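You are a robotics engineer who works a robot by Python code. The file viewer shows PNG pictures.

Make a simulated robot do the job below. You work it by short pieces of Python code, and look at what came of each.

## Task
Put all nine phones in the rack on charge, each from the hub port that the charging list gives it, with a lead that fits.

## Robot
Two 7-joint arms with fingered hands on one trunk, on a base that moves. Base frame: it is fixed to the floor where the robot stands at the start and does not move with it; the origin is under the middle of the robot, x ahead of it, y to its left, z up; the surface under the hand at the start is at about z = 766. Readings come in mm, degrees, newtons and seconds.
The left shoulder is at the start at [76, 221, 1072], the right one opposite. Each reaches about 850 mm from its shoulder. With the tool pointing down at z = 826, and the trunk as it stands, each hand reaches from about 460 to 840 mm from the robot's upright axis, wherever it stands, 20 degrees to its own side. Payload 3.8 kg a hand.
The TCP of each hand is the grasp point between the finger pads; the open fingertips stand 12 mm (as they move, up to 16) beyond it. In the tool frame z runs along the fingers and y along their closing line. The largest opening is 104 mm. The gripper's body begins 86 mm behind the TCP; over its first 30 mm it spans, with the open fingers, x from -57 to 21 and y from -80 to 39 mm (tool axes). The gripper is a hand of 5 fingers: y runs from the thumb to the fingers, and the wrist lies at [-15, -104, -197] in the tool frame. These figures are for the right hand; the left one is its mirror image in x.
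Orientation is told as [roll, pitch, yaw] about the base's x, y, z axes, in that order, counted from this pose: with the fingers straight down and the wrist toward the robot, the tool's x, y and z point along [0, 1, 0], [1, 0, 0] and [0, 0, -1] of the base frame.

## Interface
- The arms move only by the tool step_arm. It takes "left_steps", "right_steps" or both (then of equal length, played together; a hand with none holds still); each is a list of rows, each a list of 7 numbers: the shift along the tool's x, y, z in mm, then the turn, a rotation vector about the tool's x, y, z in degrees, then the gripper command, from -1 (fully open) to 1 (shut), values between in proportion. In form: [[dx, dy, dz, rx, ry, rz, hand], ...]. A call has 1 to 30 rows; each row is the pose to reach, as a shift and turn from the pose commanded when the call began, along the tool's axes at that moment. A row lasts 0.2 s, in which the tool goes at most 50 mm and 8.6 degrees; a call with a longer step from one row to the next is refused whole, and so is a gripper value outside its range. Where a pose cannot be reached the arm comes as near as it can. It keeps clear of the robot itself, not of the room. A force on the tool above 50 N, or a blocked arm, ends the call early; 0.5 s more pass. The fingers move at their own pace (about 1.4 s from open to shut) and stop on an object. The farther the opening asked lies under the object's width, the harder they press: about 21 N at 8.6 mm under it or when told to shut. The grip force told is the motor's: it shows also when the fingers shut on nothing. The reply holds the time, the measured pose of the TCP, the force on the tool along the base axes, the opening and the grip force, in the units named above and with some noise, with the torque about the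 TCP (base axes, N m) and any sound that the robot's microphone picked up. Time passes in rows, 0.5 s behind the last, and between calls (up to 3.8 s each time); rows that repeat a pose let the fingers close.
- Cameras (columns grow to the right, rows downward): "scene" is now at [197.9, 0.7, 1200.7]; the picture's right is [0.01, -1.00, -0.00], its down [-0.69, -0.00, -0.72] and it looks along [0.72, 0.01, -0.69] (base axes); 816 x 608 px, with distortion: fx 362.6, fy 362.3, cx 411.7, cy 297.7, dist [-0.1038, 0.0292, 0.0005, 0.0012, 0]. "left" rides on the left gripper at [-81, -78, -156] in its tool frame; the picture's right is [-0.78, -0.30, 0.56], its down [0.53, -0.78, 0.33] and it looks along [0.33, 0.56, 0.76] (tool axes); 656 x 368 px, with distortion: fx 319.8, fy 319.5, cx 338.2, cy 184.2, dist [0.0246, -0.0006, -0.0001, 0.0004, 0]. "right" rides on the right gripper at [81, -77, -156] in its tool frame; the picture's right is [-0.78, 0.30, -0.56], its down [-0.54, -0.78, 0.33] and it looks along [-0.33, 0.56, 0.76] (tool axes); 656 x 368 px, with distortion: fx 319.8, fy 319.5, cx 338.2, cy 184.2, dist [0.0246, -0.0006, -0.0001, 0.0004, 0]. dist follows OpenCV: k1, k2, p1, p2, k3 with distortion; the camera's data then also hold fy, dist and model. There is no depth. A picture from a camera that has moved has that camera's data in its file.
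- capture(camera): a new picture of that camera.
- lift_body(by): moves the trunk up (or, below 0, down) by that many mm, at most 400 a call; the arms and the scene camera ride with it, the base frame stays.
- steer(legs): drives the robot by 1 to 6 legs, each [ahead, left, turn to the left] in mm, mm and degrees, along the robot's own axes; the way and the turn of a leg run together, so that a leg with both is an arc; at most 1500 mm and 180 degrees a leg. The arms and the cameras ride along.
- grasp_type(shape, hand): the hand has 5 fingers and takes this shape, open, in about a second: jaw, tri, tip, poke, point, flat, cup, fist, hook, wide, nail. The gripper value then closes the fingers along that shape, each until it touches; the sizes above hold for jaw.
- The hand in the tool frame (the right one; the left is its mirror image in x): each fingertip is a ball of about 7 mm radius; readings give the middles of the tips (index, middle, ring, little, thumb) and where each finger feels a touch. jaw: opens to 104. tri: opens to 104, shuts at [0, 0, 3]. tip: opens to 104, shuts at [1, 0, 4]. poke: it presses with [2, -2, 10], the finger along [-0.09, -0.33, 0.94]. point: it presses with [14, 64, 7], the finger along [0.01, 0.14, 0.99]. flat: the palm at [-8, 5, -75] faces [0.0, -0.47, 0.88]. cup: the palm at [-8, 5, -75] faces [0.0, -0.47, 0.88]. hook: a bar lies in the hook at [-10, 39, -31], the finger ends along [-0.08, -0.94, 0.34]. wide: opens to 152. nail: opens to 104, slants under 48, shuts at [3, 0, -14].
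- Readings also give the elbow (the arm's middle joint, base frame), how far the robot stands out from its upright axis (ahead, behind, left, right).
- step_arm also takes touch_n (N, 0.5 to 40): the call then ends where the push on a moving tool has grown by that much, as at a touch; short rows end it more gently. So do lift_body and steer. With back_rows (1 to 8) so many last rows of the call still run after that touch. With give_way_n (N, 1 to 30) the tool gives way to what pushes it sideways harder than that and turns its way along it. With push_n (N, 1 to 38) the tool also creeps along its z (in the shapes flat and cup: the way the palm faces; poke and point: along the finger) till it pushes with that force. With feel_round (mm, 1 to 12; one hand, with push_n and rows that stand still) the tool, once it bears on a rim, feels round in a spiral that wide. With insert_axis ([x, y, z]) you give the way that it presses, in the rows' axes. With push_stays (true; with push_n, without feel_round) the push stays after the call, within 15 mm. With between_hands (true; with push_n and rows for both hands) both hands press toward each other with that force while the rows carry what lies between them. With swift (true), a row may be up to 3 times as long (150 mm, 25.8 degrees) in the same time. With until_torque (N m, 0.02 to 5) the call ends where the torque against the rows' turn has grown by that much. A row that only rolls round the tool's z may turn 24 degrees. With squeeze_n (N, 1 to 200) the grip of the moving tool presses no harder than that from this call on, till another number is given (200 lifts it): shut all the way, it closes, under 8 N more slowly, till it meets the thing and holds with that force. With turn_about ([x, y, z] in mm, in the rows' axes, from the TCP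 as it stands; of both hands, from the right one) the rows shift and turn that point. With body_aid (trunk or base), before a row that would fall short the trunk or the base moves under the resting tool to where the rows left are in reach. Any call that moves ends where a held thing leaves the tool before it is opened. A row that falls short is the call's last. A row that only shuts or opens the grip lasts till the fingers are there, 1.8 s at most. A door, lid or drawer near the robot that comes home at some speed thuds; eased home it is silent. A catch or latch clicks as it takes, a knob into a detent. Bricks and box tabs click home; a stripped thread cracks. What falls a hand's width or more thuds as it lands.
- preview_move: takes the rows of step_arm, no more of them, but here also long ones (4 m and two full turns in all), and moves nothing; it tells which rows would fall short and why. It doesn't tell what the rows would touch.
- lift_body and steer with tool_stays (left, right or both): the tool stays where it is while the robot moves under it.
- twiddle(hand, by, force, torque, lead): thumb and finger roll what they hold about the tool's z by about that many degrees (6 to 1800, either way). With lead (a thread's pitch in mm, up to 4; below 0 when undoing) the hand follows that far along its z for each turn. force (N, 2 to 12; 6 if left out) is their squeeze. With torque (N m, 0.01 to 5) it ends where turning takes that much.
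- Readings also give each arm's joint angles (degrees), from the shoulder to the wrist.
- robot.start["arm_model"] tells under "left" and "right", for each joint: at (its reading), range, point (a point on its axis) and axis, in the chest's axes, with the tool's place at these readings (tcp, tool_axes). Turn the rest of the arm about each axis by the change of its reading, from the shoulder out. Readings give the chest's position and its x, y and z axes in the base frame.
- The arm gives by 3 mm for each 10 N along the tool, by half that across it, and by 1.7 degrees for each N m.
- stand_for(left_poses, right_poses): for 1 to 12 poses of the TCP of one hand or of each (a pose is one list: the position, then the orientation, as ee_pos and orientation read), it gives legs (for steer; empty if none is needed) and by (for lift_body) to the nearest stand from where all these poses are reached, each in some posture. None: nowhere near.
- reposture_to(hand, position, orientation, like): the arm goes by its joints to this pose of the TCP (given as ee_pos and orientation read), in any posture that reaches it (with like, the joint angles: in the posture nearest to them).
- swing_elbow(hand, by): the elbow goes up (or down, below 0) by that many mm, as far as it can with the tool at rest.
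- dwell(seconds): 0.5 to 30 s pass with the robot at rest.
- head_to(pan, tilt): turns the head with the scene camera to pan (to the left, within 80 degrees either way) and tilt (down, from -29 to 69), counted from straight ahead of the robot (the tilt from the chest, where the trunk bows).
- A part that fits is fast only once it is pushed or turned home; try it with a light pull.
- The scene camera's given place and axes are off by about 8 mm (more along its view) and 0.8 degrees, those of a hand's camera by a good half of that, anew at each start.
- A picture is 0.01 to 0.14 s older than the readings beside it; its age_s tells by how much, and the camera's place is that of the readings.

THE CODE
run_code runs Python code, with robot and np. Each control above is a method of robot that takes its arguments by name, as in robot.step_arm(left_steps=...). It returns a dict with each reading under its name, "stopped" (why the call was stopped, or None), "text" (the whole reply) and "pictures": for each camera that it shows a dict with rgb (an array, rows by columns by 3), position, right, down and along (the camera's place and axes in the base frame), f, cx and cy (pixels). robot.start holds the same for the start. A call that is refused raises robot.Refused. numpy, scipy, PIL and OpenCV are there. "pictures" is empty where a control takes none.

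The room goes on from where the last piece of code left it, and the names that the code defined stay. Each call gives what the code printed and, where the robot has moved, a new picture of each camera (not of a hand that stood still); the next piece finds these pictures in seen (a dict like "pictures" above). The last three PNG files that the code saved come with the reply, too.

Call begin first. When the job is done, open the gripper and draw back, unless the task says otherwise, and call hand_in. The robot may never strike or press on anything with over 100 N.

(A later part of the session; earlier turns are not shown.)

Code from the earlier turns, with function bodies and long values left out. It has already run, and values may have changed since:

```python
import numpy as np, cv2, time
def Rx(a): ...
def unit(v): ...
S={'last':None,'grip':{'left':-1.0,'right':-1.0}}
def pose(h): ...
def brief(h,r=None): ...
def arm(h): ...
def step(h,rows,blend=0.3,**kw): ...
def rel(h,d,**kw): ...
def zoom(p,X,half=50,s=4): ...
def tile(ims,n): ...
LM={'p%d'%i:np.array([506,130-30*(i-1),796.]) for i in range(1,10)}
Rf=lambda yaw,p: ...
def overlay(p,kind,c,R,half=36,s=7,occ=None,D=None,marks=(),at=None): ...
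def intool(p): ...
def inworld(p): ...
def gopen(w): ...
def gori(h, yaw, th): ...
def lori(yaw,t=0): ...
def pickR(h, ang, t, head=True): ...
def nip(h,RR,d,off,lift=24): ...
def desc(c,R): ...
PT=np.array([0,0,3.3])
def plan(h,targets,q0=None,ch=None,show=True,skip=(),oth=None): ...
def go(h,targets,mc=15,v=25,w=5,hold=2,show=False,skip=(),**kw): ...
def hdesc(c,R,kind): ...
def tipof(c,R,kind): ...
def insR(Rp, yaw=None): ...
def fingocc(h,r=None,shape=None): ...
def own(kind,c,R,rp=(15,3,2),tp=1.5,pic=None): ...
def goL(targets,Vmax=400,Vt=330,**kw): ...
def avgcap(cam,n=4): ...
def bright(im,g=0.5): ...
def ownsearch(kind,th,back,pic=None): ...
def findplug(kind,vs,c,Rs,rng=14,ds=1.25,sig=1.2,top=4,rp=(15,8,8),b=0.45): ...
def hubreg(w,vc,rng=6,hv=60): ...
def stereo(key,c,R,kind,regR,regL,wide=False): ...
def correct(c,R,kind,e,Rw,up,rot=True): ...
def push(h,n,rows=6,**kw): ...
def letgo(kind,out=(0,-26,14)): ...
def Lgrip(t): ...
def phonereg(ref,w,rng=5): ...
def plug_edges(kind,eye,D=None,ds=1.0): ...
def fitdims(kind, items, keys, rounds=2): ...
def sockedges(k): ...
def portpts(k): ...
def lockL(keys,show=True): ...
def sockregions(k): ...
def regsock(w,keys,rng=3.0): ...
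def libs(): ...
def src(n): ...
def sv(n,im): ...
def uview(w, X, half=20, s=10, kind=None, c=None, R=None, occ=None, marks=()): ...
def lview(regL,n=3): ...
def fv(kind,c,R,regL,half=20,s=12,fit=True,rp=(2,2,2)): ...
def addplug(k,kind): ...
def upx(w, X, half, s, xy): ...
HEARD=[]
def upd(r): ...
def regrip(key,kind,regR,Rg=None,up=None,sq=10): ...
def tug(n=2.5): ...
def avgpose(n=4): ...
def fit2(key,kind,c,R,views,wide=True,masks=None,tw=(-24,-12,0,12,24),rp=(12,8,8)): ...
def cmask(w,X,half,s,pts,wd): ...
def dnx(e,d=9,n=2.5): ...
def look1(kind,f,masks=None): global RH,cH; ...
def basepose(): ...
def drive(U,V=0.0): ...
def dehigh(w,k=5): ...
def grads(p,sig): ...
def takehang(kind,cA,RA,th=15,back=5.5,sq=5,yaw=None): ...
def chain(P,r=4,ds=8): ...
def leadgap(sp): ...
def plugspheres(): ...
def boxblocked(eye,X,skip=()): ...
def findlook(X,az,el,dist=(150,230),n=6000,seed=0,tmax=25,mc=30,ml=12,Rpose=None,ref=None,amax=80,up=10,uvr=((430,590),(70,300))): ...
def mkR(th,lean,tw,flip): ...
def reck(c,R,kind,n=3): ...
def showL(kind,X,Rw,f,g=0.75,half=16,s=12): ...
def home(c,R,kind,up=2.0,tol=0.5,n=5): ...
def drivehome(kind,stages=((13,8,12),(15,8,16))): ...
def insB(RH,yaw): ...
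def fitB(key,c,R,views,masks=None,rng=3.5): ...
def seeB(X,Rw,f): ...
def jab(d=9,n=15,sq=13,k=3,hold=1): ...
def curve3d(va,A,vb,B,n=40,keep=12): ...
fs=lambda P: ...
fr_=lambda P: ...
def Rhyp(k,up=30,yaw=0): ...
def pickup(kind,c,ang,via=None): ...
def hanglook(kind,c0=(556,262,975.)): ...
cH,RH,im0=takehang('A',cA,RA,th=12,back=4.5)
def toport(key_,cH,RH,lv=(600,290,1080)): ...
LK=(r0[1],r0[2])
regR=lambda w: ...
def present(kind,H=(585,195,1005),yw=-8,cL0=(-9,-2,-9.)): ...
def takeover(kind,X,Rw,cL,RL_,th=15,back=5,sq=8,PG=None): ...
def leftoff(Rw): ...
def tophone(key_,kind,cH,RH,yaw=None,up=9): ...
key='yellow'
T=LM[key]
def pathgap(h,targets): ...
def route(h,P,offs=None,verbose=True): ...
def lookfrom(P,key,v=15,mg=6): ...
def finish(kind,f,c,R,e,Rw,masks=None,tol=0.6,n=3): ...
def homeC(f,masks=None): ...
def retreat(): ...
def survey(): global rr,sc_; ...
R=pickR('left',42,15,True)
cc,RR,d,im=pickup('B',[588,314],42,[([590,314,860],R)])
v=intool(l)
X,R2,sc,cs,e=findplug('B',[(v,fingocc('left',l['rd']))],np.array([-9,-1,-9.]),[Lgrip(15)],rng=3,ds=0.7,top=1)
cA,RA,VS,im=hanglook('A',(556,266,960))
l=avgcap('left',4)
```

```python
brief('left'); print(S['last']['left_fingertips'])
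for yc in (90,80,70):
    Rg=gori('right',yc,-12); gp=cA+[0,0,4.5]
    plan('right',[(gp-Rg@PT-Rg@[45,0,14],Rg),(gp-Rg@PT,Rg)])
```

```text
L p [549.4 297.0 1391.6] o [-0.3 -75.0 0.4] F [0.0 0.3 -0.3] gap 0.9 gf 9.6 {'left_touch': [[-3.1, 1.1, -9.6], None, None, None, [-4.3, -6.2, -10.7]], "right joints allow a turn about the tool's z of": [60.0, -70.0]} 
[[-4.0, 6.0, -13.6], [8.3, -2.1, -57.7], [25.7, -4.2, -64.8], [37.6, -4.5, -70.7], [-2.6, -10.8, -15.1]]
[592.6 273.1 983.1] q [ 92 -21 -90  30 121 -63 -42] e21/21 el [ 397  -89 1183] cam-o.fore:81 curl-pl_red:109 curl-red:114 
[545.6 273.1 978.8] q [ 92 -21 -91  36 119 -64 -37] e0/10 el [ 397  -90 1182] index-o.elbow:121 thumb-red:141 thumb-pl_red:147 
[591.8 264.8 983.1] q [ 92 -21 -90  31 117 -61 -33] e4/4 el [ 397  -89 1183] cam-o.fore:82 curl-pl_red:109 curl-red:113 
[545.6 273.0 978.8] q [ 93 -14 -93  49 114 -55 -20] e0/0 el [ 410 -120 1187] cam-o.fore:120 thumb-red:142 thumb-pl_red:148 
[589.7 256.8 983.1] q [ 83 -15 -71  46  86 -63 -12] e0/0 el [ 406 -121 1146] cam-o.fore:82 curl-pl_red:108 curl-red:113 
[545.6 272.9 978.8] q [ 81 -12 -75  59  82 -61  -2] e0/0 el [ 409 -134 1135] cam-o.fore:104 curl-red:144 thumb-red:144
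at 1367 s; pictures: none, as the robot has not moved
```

```python
s_=open('lib40.py').read().replace('yaw=None):','yaw=None,ymax=200):').replace('np.linspace(y,5,9)','np.linspace(min(y,ymax),5,9)'); open('lib40.py','w').write(s_); exec(s_)
go('right',(cA+[10,-70,30],gori('right',45,-18)),v=15)
cH,RH,im0=takehang('A',cA,RA,th=12,back=4.5,ymax=81)
sv('a.png',im0)
```

```text
[592.1 265.9 982.6] q [ 92 -21 -90  31 117 -61 -33] e9/9 el [ 397  -91 1185] curl-pl_red:115 curl-red:122 curl-green:124 
Traceback (most recent call last):
  File "code234", line 3, in <module>
    cH,RH,im0=takehang('A',cA,RA,th=12,back=4.5,ymax=81)
              ~~~~~~~~^^^^^^^^^^^^^^^^^^^^^^^^^^^^^^^^^^
RuntimeError: plan refused: reach False clearance 115
at 1369 s; pictures: scene, right
```

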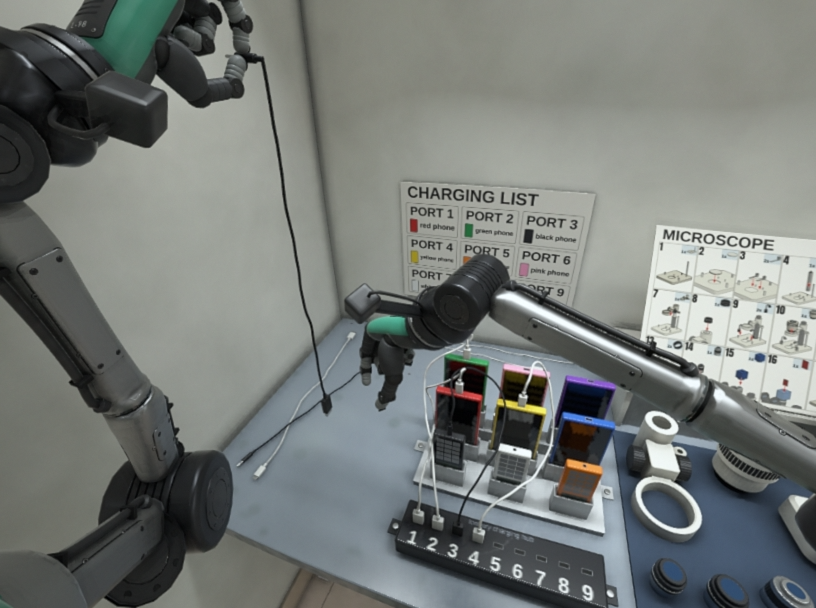

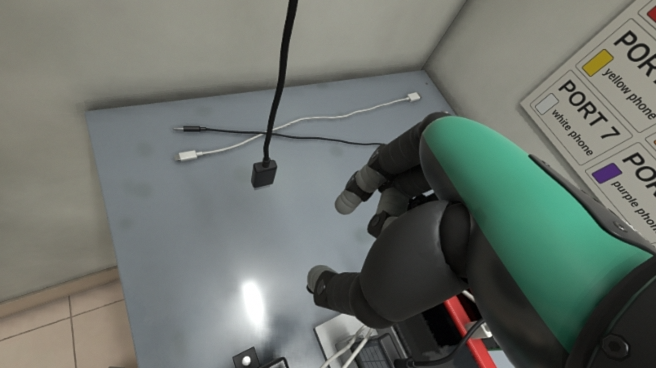

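```python
go('right',(cA+[10,-110,30],gori('right',45,-18)),v=15)
rel('left',[0,-35,0],v=5,q=True); upd(robot.dwell(seconds=4)); cA=cA+[0,-35,0]
v1=inworld(avgcap('right',2))
go('right',(cA+[55,-25,25],gori('right',80,-14)),v=12,hold=4); v2=inworld(avgcap('right',2))
cA,RA,sc,cs,e=findplug('A',[(v1,None),(v2,None)],cA,[RA@Rx(a) for a in(-20,0,20)],rng=9,ds=1.2); print(desc(cA,RA),sc,e)
cH,RH,im0=takehang('A',cA,RA,th=12,back=4.5,ymax=86)
sv('a.png',im0)
```

```text
L p [549.3 272.5 1391.0] o [-0.3 -75.1 0.5] F [0.2 -0.3 -0.3] gap 0.1 gf 9.6 {'left_touch': [[-6.9, 0.1, -8.4], None, None, None, [-6.1, -7.5, -10.4]], 'left hand out of reach, approached as far as the arm can': 'row 6 (row 6: joint 4 at its end (1 is at the shoulder); short by 6.0 mm and 0.0 degrees)', "left joints allow a turn about the tool's z of": [230.0, 0.0]} 
   err 12.0 mm 0.2 deg
c [541.4 250.7 963.6] axis [ 0.    0.02 -1.  ] normal yaw 86.9 1.7264144857130983 [1.507707886894557, 1.603509618729401]
R p [589.4 243.5 974.1] o [11.7 -1.2 85.8] F [0.1 -0.1 1.1] gap 36.4 gf 0.1 {"right joints allow a turn about the tool's z of": [80.0, 0.0]} 
   err 4.1 mm 0.3 deg
moved [0.3 -4.5 0.0]
off [-0.5 -0.5 0.8] yaw mismatch 1
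R p [543.1 247.5 971.4] o [12.2 -1.1 85.8] F [-0.1 -0.1 0.0] gap 0.9 gf 5.5 {'right_touch': [[0.1, 1.0, 4.0], None, None, None, [0.7, -6.2, 4.1]], "right joints allow a turn about the tool's z of": [90.0, -20.0]} 
c [1.7 -2.2 3.5] tip [-2.1 -2.7 23.1] theta 10.9 lean -1.3 twist -3.9 sc 1.40 tips [0.8 7.4 4.1] [-0.2 -11.9 2.7] gf 5.5
at 1387 s; pictures: scene, right, left, a.png
```

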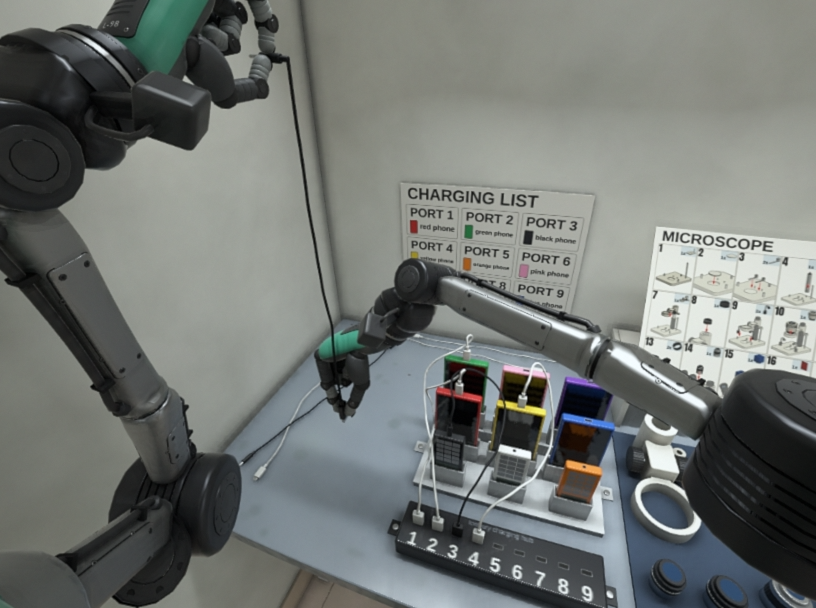

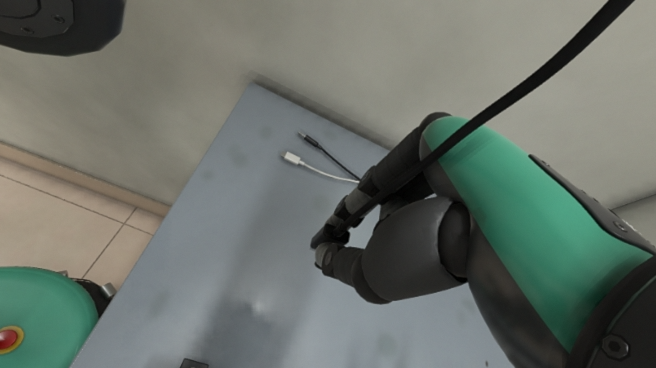

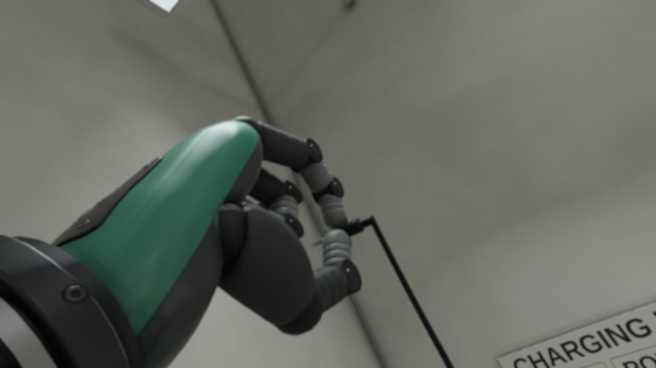

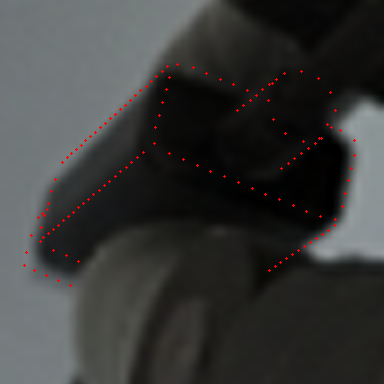

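```python
step('right',[[0,0,0,0,0,0,gopen(19)]]*3,squeeze_n=200)
rel('right',pose('right')[1]@np.array([2.5,-1.5,-5.0]),v=3,q=True,hold=5)
p=avgcap('right',2); v=(intool(p),fingocc('right',p['rd'])); Xc,R2,sc,_,_=findplug('A',[v],np.array([-1,-1,8.5]),[RH,RH@Rx(15),RH@Rx(-15)],rng=3,top=2); u=unit(Xc-v[0]['position']); Xc=Xc+u*(8.5-Xc[2])/u[2]; print(hdesc(Xc,R2,'A'),sc)
i0=overlay(v[0],'A',Xc,R2,24,8,v[1])
step('right',[[0,0,0,0,0,0,1]]*6,squeeze_n=5); brief('right'); brief('left')
cH,RH,im=ownsearch('A',12,5); sv('a.png',tile([i0,im],2))
```

```text
c [-1.4 -0.1 8.5] tip [-6.0 0.9 27.8] theta 13.2 lean 2.9 twist -2.1 1.683981805216782
R p [541.8 245.7 976.1] o [12.2 -1.1 85.8] F [0.0 0.0 0.1] gap 0.0 gf 5.0 {'right_touch': [[1.3, 2.2, 4.6], None, None, None, [1.1, -5.3, 4.3]], "right joints allow a turn about the tool's z of": [90.0, -20.0]} 
L p [550.1 271.3 1391.8] o [-0.2 -75.1 0.4] F [-0.0 0.0 -0.3] gap 0.1 gf 9.6 {'left_touch': [[-6.9, -0.5, -7.4], None, None, None, [-5.4, -7.2, -9.8]], "right joints allow a turn about the tool's z of": [90.0, -20.0]} 
c [-0.3 -1.9 6.8] tip [-4.5 -1.4 26.2] theta 12.3 lean 1.4 twist -14.9 sc 1.55 tips [1.2 8.1 4.8] [-0.1 -11.8 3.4] gf 5.0
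at 1393 s; pictures: scene, right, a.png
```

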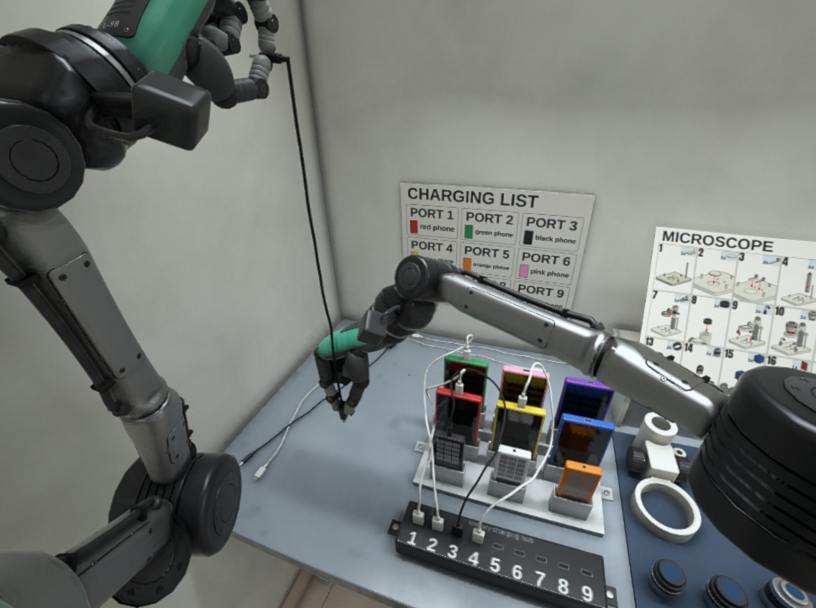

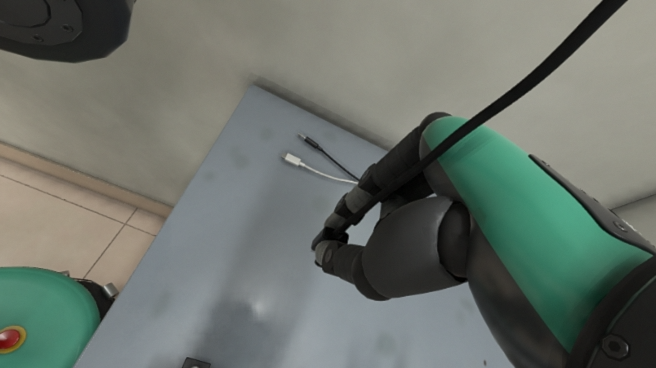

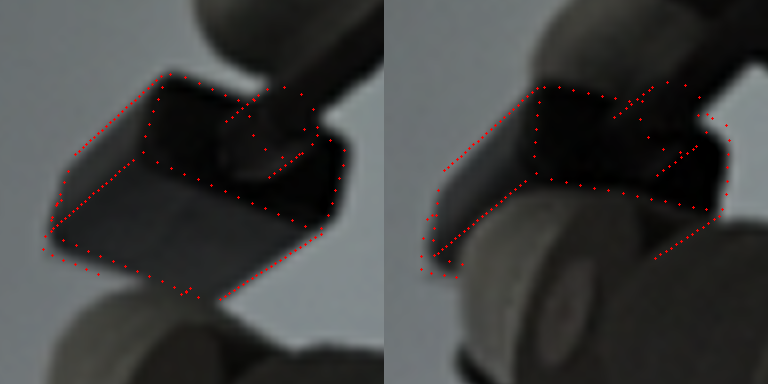

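```python
go('right',([535,225,1005],gori('right',50,-14)),v=12)
goL(([570,295,1350],Rf(0,70)),v=12,w=4)
key='p5'; T=LM[key]
cH,RH,im=toport(key,cH,RH,(585,240,1070)); brief('left')
res=findlook(T+[0,0,12],(128,165),(14,34),dist=(150,290),ref=LK,ml=22,tmax=25)
l=avgcap('left',2); sv('a.png',tile([im,zoom(dict(l,rgb=bright(l['rgb'],0.6)),(345,228),40,5)],2))
```

```text
[570.0 295.0 1350.0] q [ 41  19  18 142  24 -72   5] e0/5 el [319 323 992] fore-o.cam:94 elbow-wallL:128 elbow-table:164 
Traceback (most recent call last):
  File "code237", line 2, in <module>
    goL(([570,295,1350],Rf(0,70)),v=12,w=4)
    ~~~^^^^^^^^^^^^^^^^^^^^^^^^^^^^^^^^^^^^
RuntimeError: plan refused: reach False clearance 94
at 1395 s; pictures: scene, right
```

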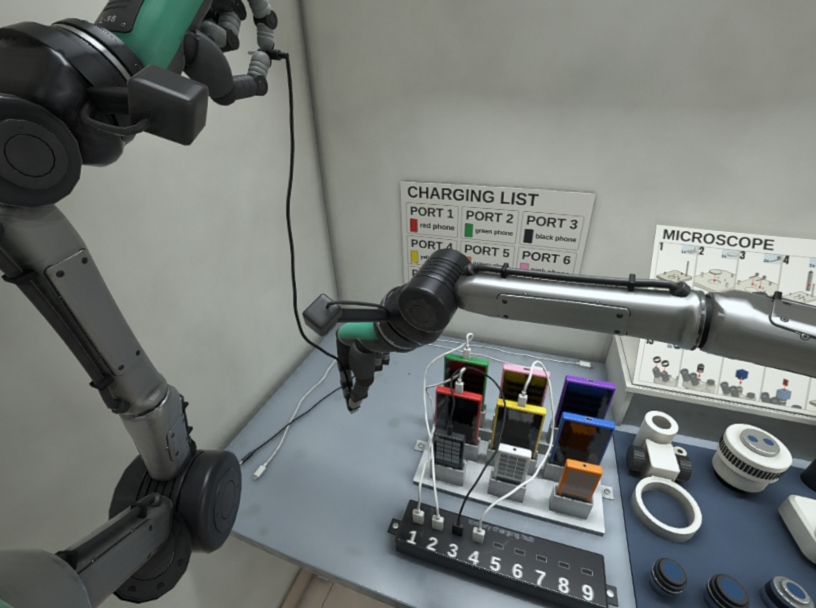

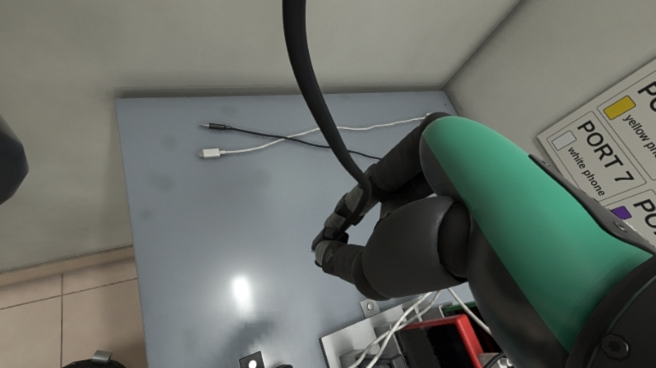

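```python
rel('left',[30,20,-5],v=8,q=True)
goL(([620,310,1350],Rf(0,68)),v=12,w=4)
key='p5'; T=LM[key]
cH,RH,im=toport(key,cH,RH,(585,240,1070)); brief('left')
res=findlook(T+[0,0,12],(128,165),(14,34),dist=(150,290),ref=LK,ml=22,tmax=25)
l=avgcap('left',2); sv('a.png',tile([im,zoom(dict(l,rgb=bright(l['rgb'],0.6)),(345,228),40,5)],2))
```

```text
c [-2.6 -0.7 13.4] tip [-2.4 -0.5 33.3] theta -0.5 lean 0.7 twist -10.2 sc 1.29 tips [0.8 8.0 4.1] [-0.2 -9.4 3.2] gf 7.9
[490.0 -1.1 980.0] q [ 118   21 -111  125   66  -83  117] e0/0 el [ 399 -302 1296] cam-o.cam:42 index-pl_black:120 index-white:126 
[503.3 -3.1 903.4] q [ 110   18 -119  120   56  -78  122] e0/0 el [ 415 -287 1258] cam-o.cam:61 index-white:65 curl-white:79 
[508.3 8.9 843.4] q [ 103   12 -124  113   49  -76  125] e0/0 el [ 425 -261 1221] thumb-pl_p4:34 index-pl_p4:37 index-rack:39 
L p [583.4 241.4 1070.6] o [0.0 -49.8 -14.8] F [0.0 -0.3 0.2] gap 0.1 gf 9.5 {'left_touch': [[-7.2, 0.3, -7.8], None, None, None, [-5.7, -7.3, -9.4]], "right joints allow a turn about the tool's z of": [80.0, -80.0]} 
113 [538.9 142.0 880.3] [27.0 -37.6 -49.9] [-22  27  -6 128  43 -19 -44] uv [568.  98.] d 237 az 139 el 26 arm 32 lead 26
118 [504.5 112.8 862.6] [-0.3 -39.9 -24.5] [-29  11  -5 130  41 -23 -36] uv [508. 190.] d 243 az 151 el 30 arm 28 lead 25
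118 [499.8 173.1 869.2] [13.2 -35.1 -25.4] [-33   4   1 136  29 -27 -38] uv [589.  85.] d 256 az 146 el 29 arm 41 lead 37
120 [515.2 136.5 874.3] [11.2 -42.6 -36.0] [-27  24  -5 129  49 -15 -40] uv [550. 157.] d 250 az 144 el 27 arm 29 lead 26
123 [474.8 113.0 839.5] [23.7 -24.1 -35.5] [-36  -6 -11 136   7 -33 -45] uv [432. 102.] d 240 az 163 el 24 arm 33 lead 24
at 1416 s; pictures: scene, right, left, a.png
```

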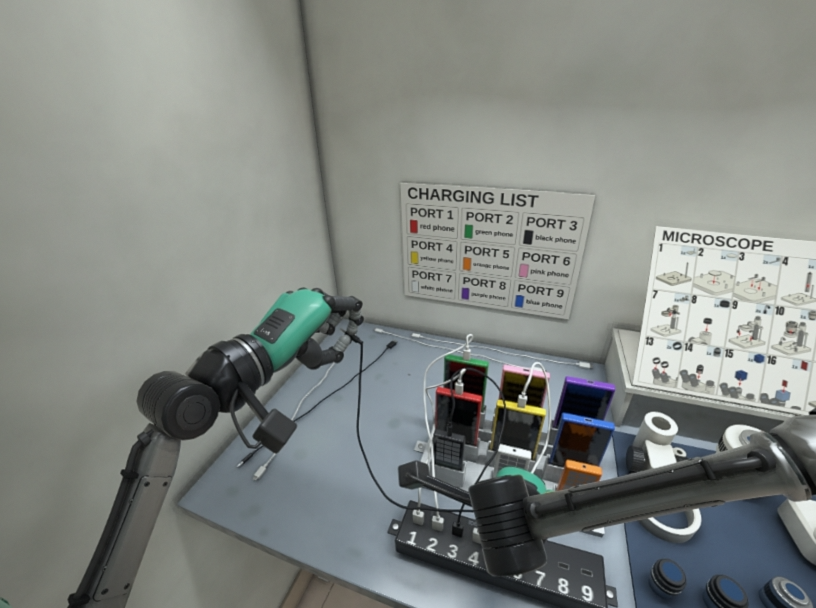

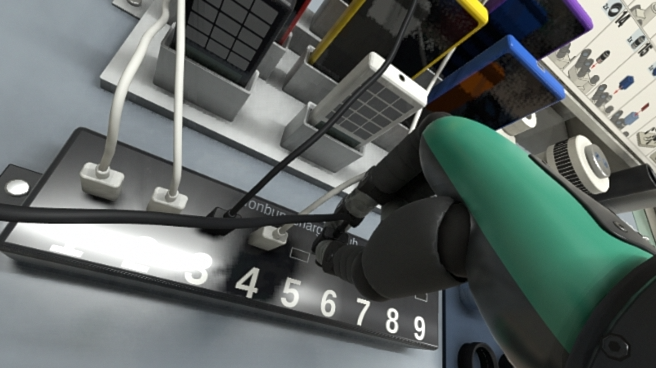

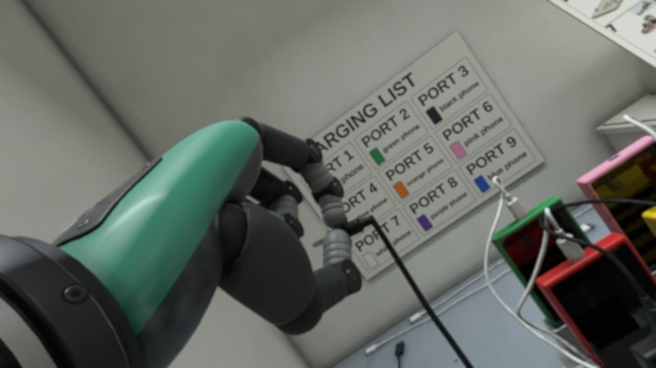

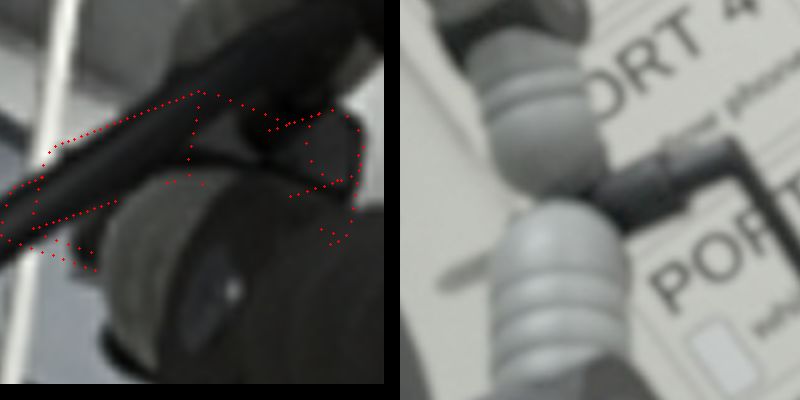

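```python
cH,RH=np.array([-1.5,-0.7,8.]),mkR(12.3,0,-12,np.sign(RH[1,2]))
Ri=insR(RH); pr=T+[0,0,16]-Ri@tipof(cH,RH,'A')
go('right',(pr,Ri),v=8,w=3,hold=2)
upd(robot.swing_elbow(hand='right',by=-90.)); arm('right')
goL(([690,170,1075],Rf(-20,45)),v=10,w=4,hold=5)
c_,R_,im=own('A',cH,RH,rp=(10,4,3)); r_=inworld(avgcap('right',2))
sv('a.png',tile([im,zoom(dict(r_,rgb=bright(r_['rgb'],0.55)),(330,240),24,8)],2))
```

```text
right q [79.7, 29.4, -106.4, 119.1, 26.5, -80.6, 119.4] elbow [391.6 -342.9 1119.9] chest [96.2 0.2 1202.0]
c [-1.6 -1.6 8.4] tip [-6.7 -4.0 27.5] theta 15.1 lean -6.9 twist -15.0 sc 1.11 tips [0.4 6.8 4.4] [-7.8 -3.3 -58.3] [-0.2 -9.4 3.2] gf 8.3
at 1423 s; pictures: scene, right, left, a.png
```

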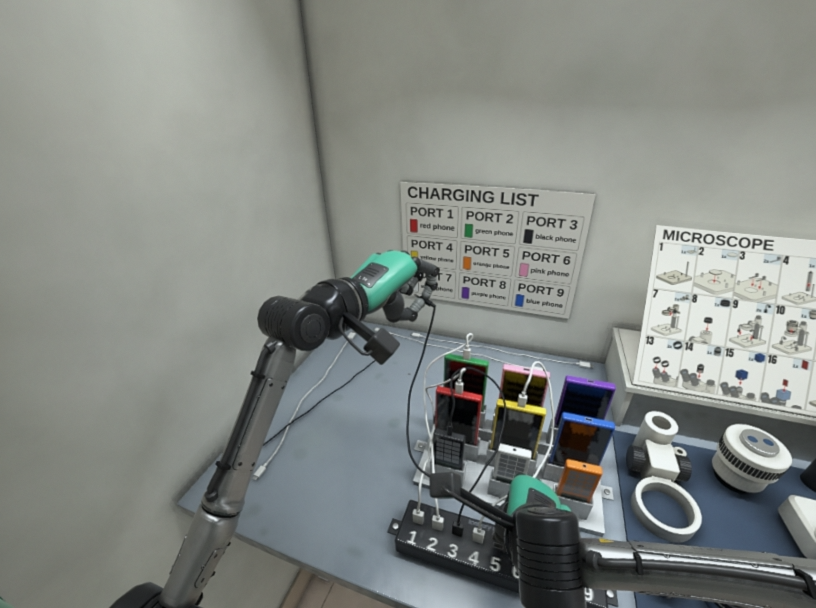

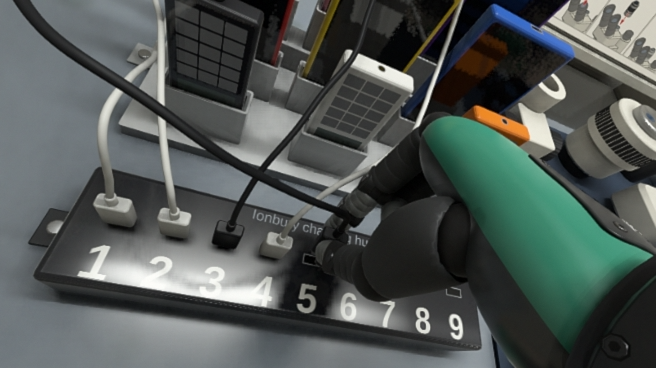

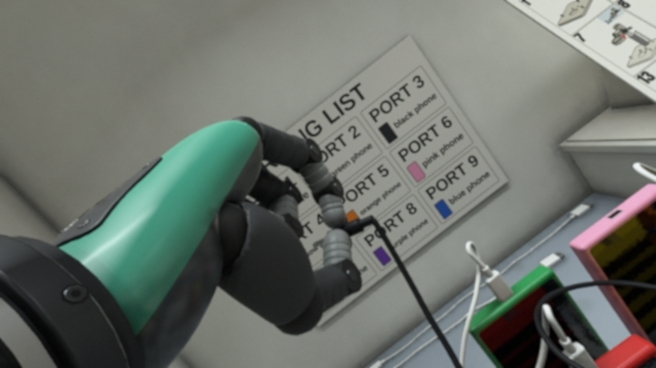

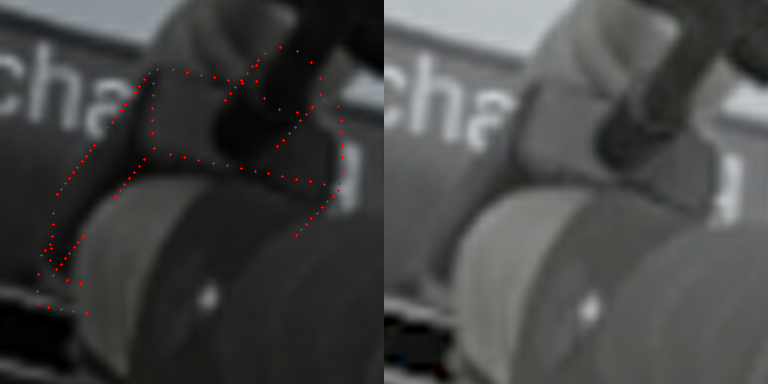

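```python
res=findlook(T+[0,0,12],(128,165),(14,34),dist=(150,290),ref=LK,ml=22,tmax=20)
r0=res[0]; LK=(r0[1],r0[2])
goL(([620,200,1000],Rf(-25,45)),v=12,w=4,hold=0)
b=route('left',LK); goL(b[1],v=12,w=4,hold=4)
regR=lambda w:hubreg(w,T[1])
regL,iml=lockL(['p5','p6'])
c_,R_,e,Rw,im=stereo(key,cH,RH,'A',regR,regL,wide=True)
sv('a.png',tile([im,iml],2))
```

```text
108 [501.9 141.3 889.0] [33.7 -37.5 -34.0] [-37  -5 -10 136   3 -15 -40] uv [586.  90.] d 224 az 159 el 26 arm 32 lead 41
108 [503.7 86.8 866.0] [28.5 -36.7 -48.2] [-28  15 -14 131  19 -18 -38] uv [474. 170.] d 227 az 159 el 23 arm 38 lead 26
113 [538.9 142.0 880.3] [27.0 -37.6 -49.9] [-21  31  -8 129  35 -17 -33] uv [568.  98.] d 237 az 139 el 26 arm 63 lead 26
116 [490.8 104.7 872.3] [37.5 -29.8 -51.8] [-32  12 -13 136  10 -22 -42] uv [470. 128.] d 242 az 158 el 21 arm 28 lead 40
116 [480.9 76.5 866.1] [23.7 -39.2 -49.1] [-30  21 -15 133  26 -14 -37] uv [448. 197.] d 249 az 160 el 22 arm 31 lead 41
route via [] lead gap 41 clear 32
left lock [-0.2 0.3 -0.5] 0.33
tip-socket [0.9 -0.4 15.3] tilt [-4.4 -2.3] yaw -3.4 | sc 1.33 [0.0 0.0] reg R [-0.7 1.4] 0.51 L [-0.2 0.3] 0.33 | c [-2.0 -1.0 9.4]  theta 15.3 lean -4.1 twist -9.0
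at 1429 s; pictures: scene, left, a.png
```

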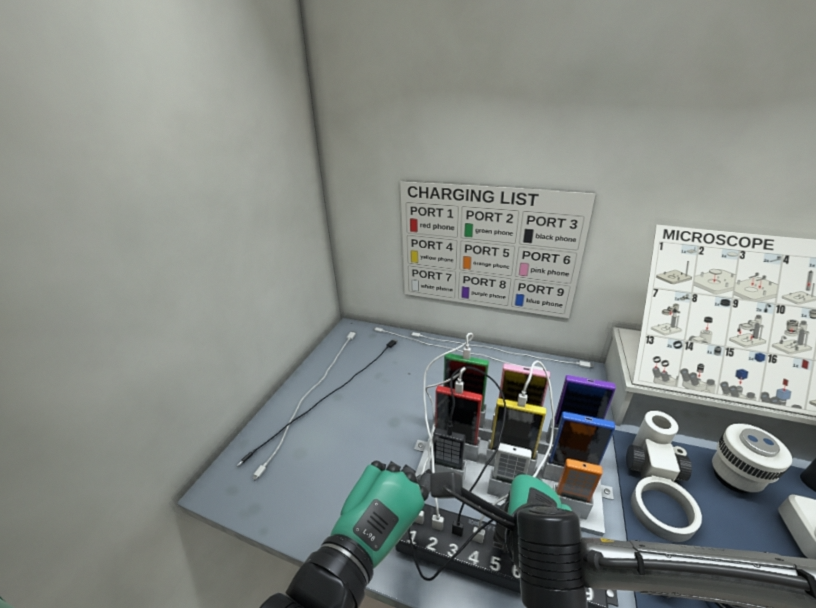

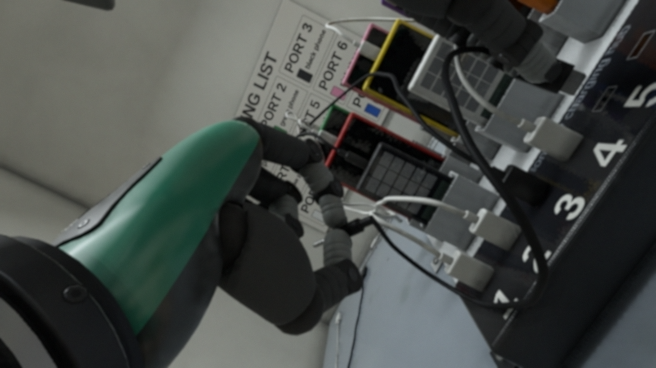

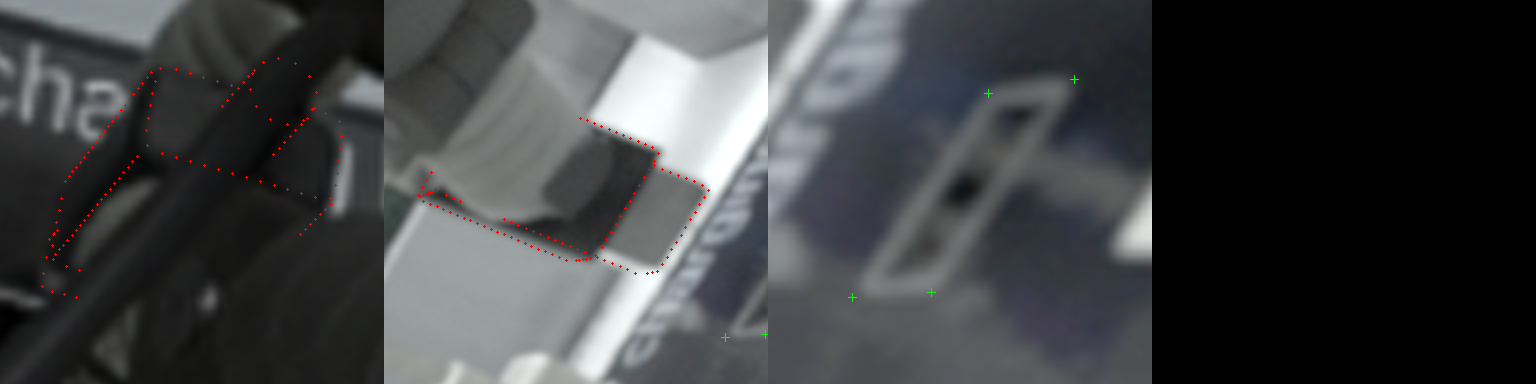

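```python
cH,RH=c_,mkR(15,-3.2,-9,np.sign(RH[1,2]))
X,Rw,e=reck(cH,RH,'A'); correct(cH,RH,'A',e,Rw,13)
c_,R_,e,Rw,i0=stereo(key,cH,RH,'A',regR,regL)
cH=(cH+c_)/2
X,Rw,e=home(cH,RH,'A',2.5,tol=0.6,n=4)
sv('a.png',tile([i0,showL('A',X,Rw,regL,0.75)],1))
```

```text
reckoned tip-socket [1.2 -0.3 15.3] tilt [-3.5 -2.2] F [0.2 0.2 -0.3]
tip-socket [-2.0 0.8 12.0] tilt [-1.9 -0.5] yaw 4.0 | sc 1.17 [0.1 0.2] reg R [-1.1 0.6] 0.57 L [-0.1 0.4] 0.33 | c [-2.0 -1.4 9.6]  theta 15.9 lean -5.0 twist -12.6
reckoned tip-socket [-1.1 1.0 12.1] tilt [0.0 0.1] F [0.4 0.1 -0.5]
reckoned tip-socket [0.8 0.1 3.4] tilt [0.0 0.1] F [0.1 0.2 0.0]
reckoned tip-socket [-0.2 -0.1 2.8] tilt [-0.0 0.1] F [0.2 0.2 -0.4]
at 1433 s; pictures: scene, right, a.png
```

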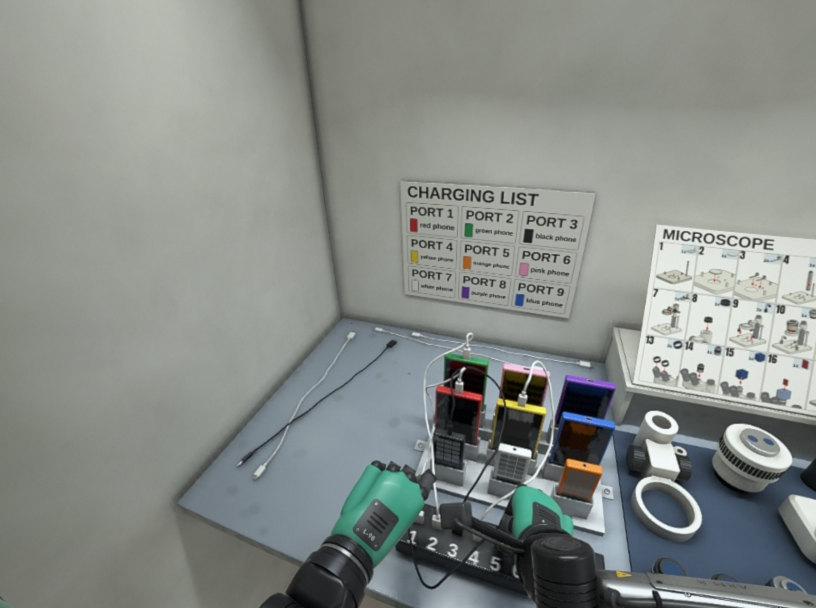

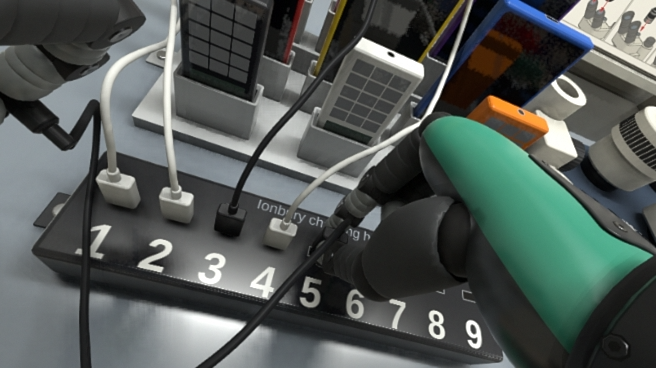

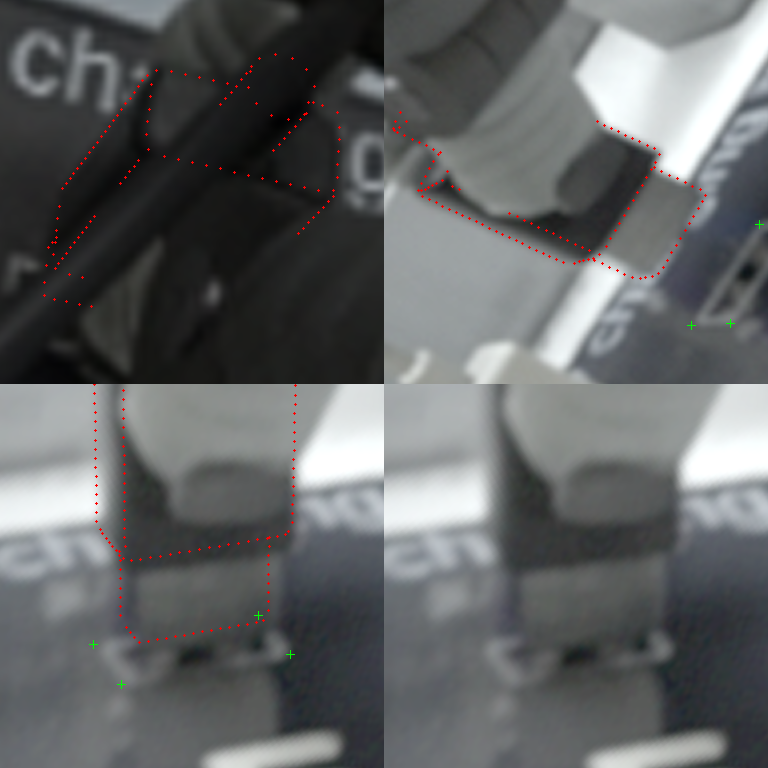

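```python
X,Rw,e=reck(cH,RH,'A'); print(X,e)
for n in ['reck','dnx','push','drivehome','letgo','addplug','showL','home','correct']:
    try: src(n)
    except Exception as ex: print(n,ex)
```

```text
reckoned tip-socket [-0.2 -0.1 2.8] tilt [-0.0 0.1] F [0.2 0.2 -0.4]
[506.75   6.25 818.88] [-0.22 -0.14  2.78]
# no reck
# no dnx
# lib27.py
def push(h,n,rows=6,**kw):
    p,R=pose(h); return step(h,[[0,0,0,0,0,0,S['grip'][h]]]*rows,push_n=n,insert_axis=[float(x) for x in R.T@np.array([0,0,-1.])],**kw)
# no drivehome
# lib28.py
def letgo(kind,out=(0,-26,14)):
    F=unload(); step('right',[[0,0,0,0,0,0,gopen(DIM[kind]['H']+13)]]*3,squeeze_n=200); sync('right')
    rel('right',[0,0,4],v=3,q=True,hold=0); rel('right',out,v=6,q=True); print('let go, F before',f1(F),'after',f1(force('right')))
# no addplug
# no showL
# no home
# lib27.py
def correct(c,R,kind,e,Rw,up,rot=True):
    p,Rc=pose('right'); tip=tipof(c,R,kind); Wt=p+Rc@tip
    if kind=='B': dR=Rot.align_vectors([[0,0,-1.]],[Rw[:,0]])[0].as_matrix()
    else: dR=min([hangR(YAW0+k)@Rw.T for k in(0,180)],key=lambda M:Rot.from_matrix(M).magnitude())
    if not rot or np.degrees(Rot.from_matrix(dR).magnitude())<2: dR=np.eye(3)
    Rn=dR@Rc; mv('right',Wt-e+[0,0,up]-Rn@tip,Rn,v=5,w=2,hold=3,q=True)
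at 1433 s; pictures: none, as the robot has not moved
```

```python
dnx(e*0.6); push('right',4,4); X,Rw,e=reck(cH,RH,'A'); showL('A',X,Rw,regL)
```

```text
reckoned tip-socket [0.0 -0.4 -0.6] tilt [0.1 0.2] F [0.6 0.2 2.7]
at 1436 s; pictures: scene, right
```

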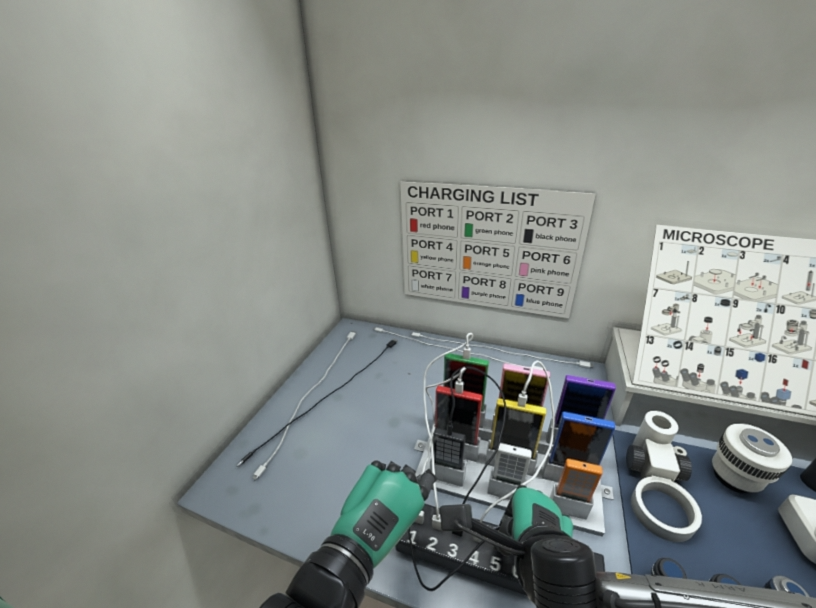

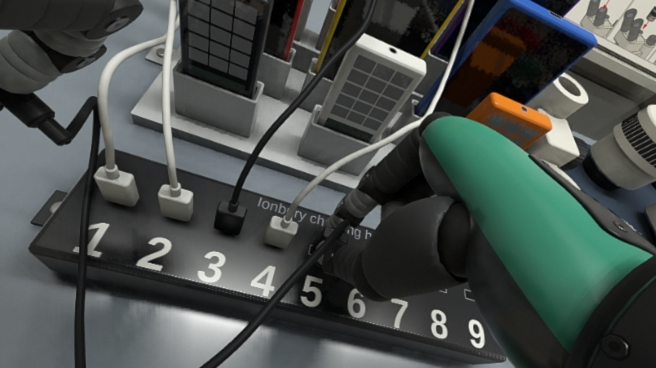

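```python
import glob, re
def grepdef(name):
    out=[]
    for f in sorted(glob.glob('/workdir/runs/start0/lib*.py'),key=lambda s:int(re.findall(r'lib(\d*)\.py',s)[0] or 0)):
        t=open(f).read()
        if re.search(r'^def %s\('%name,t,re.M): out.append(f)
    return out
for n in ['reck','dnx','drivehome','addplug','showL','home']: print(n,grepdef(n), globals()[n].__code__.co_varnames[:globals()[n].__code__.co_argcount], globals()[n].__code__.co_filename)
r=showL('A',X,Rw,regL); print(type(r))
```

```text
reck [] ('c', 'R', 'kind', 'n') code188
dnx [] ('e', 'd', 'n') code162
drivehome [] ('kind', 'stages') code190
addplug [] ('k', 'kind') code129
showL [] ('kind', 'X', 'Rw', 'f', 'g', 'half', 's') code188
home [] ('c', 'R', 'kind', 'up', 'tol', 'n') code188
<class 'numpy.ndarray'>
at 1436 s; pictures: none, as the robot has not moved
```

```python
sv('a',r); print(r.shape)
```

```text
Traceback (most recent call last):
  File "code245", line 1, in <module>
    sv('a',r); print(r.shape)
    ~~^^^^^^^
ValueError: unknown file extension:
at 1436 s; pictures: none, as the robot has not moved
```

```python
sv('a.png',r); print(r.shape)
```

```text
(384, 768, 3)
at 1436 s; pictures: a.png
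```

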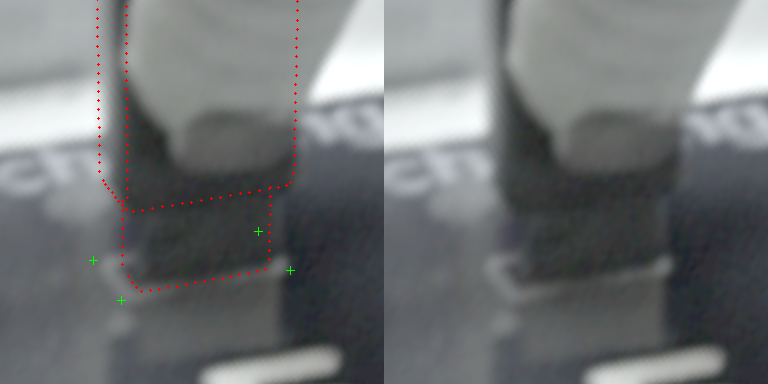

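```python
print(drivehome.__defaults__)
n0=len(HEARD); drivehome('A'); print(HEARD[n0:])
X,Rw,e=reck(cH,RH,'A'); sv('a.png',showL('A',X,Rw,regL))
```

```text
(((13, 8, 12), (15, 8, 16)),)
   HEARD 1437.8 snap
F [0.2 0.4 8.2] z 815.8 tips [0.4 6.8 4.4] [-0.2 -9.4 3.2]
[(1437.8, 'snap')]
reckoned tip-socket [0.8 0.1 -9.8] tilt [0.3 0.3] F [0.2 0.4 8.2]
at 1438 s; pictures: scene, right, a.png
```

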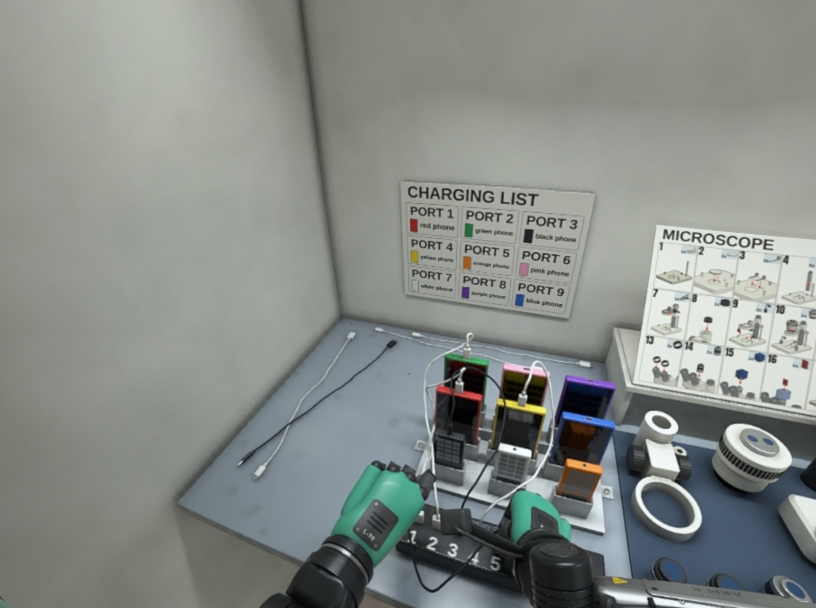

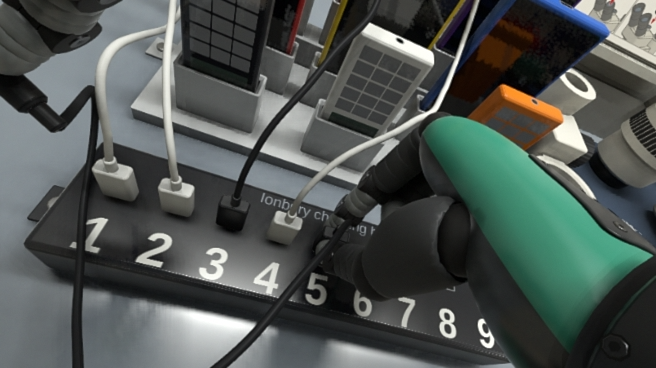

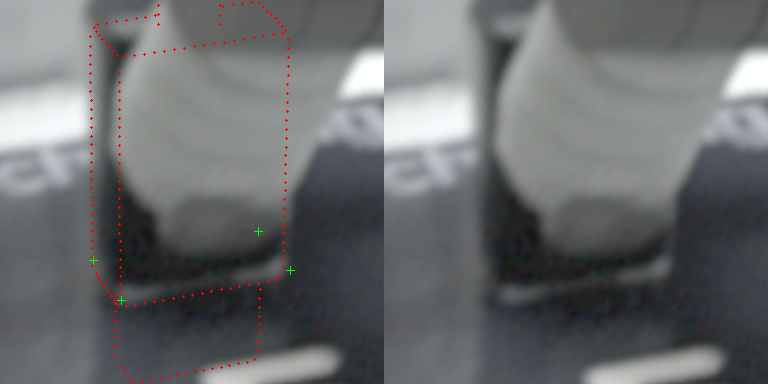

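```python
letgo('A'); addplug(key,'A')
print(pose('right')[0], pose('left')[0])
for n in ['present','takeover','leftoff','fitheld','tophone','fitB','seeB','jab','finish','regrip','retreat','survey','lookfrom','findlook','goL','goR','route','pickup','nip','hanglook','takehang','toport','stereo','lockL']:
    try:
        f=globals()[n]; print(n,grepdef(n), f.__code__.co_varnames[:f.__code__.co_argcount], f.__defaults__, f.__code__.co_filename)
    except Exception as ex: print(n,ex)
```

```text
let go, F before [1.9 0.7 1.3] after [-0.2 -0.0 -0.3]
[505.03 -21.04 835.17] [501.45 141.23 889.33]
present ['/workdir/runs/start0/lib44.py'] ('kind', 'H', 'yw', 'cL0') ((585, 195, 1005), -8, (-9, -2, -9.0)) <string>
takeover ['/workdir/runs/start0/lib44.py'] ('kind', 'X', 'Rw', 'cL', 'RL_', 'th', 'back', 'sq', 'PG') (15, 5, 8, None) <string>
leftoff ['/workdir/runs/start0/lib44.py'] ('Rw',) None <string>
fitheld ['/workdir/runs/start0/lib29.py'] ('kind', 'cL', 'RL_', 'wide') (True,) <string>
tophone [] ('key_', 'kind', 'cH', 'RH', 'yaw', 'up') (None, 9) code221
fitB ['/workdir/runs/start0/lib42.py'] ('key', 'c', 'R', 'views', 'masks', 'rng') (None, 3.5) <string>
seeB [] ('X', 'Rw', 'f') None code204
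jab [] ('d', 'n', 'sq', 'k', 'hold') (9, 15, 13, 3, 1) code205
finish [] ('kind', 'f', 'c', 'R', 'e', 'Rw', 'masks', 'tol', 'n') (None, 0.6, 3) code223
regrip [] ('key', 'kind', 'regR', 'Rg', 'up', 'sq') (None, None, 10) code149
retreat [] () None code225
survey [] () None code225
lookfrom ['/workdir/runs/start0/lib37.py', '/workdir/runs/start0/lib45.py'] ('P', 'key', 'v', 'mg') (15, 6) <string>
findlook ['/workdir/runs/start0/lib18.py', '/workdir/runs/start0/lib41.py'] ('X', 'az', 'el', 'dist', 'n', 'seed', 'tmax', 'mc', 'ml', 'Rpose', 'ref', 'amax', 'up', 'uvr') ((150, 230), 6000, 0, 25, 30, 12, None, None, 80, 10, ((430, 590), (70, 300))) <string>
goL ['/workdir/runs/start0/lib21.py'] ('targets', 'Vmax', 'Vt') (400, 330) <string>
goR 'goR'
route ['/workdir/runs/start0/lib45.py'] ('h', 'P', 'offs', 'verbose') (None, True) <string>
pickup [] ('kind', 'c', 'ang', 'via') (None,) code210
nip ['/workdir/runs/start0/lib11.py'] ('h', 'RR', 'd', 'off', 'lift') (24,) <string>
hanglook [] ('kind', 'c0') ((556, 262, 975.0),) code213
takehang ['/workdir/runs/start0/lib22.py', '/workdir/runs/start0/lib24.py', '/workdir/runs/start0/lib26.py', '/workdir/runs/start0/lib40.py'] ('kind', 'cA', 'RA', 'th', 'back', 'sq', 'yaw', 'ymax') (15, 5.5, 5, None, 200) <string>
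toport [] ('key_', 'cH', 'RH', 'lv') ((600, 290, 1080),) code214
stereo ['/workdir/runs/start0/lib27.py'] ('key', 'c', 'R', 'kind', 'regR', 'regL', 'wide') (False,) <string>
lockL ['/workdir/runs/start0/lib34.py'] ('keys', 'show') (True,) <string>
at 1444 s; pictures: scene, right
```

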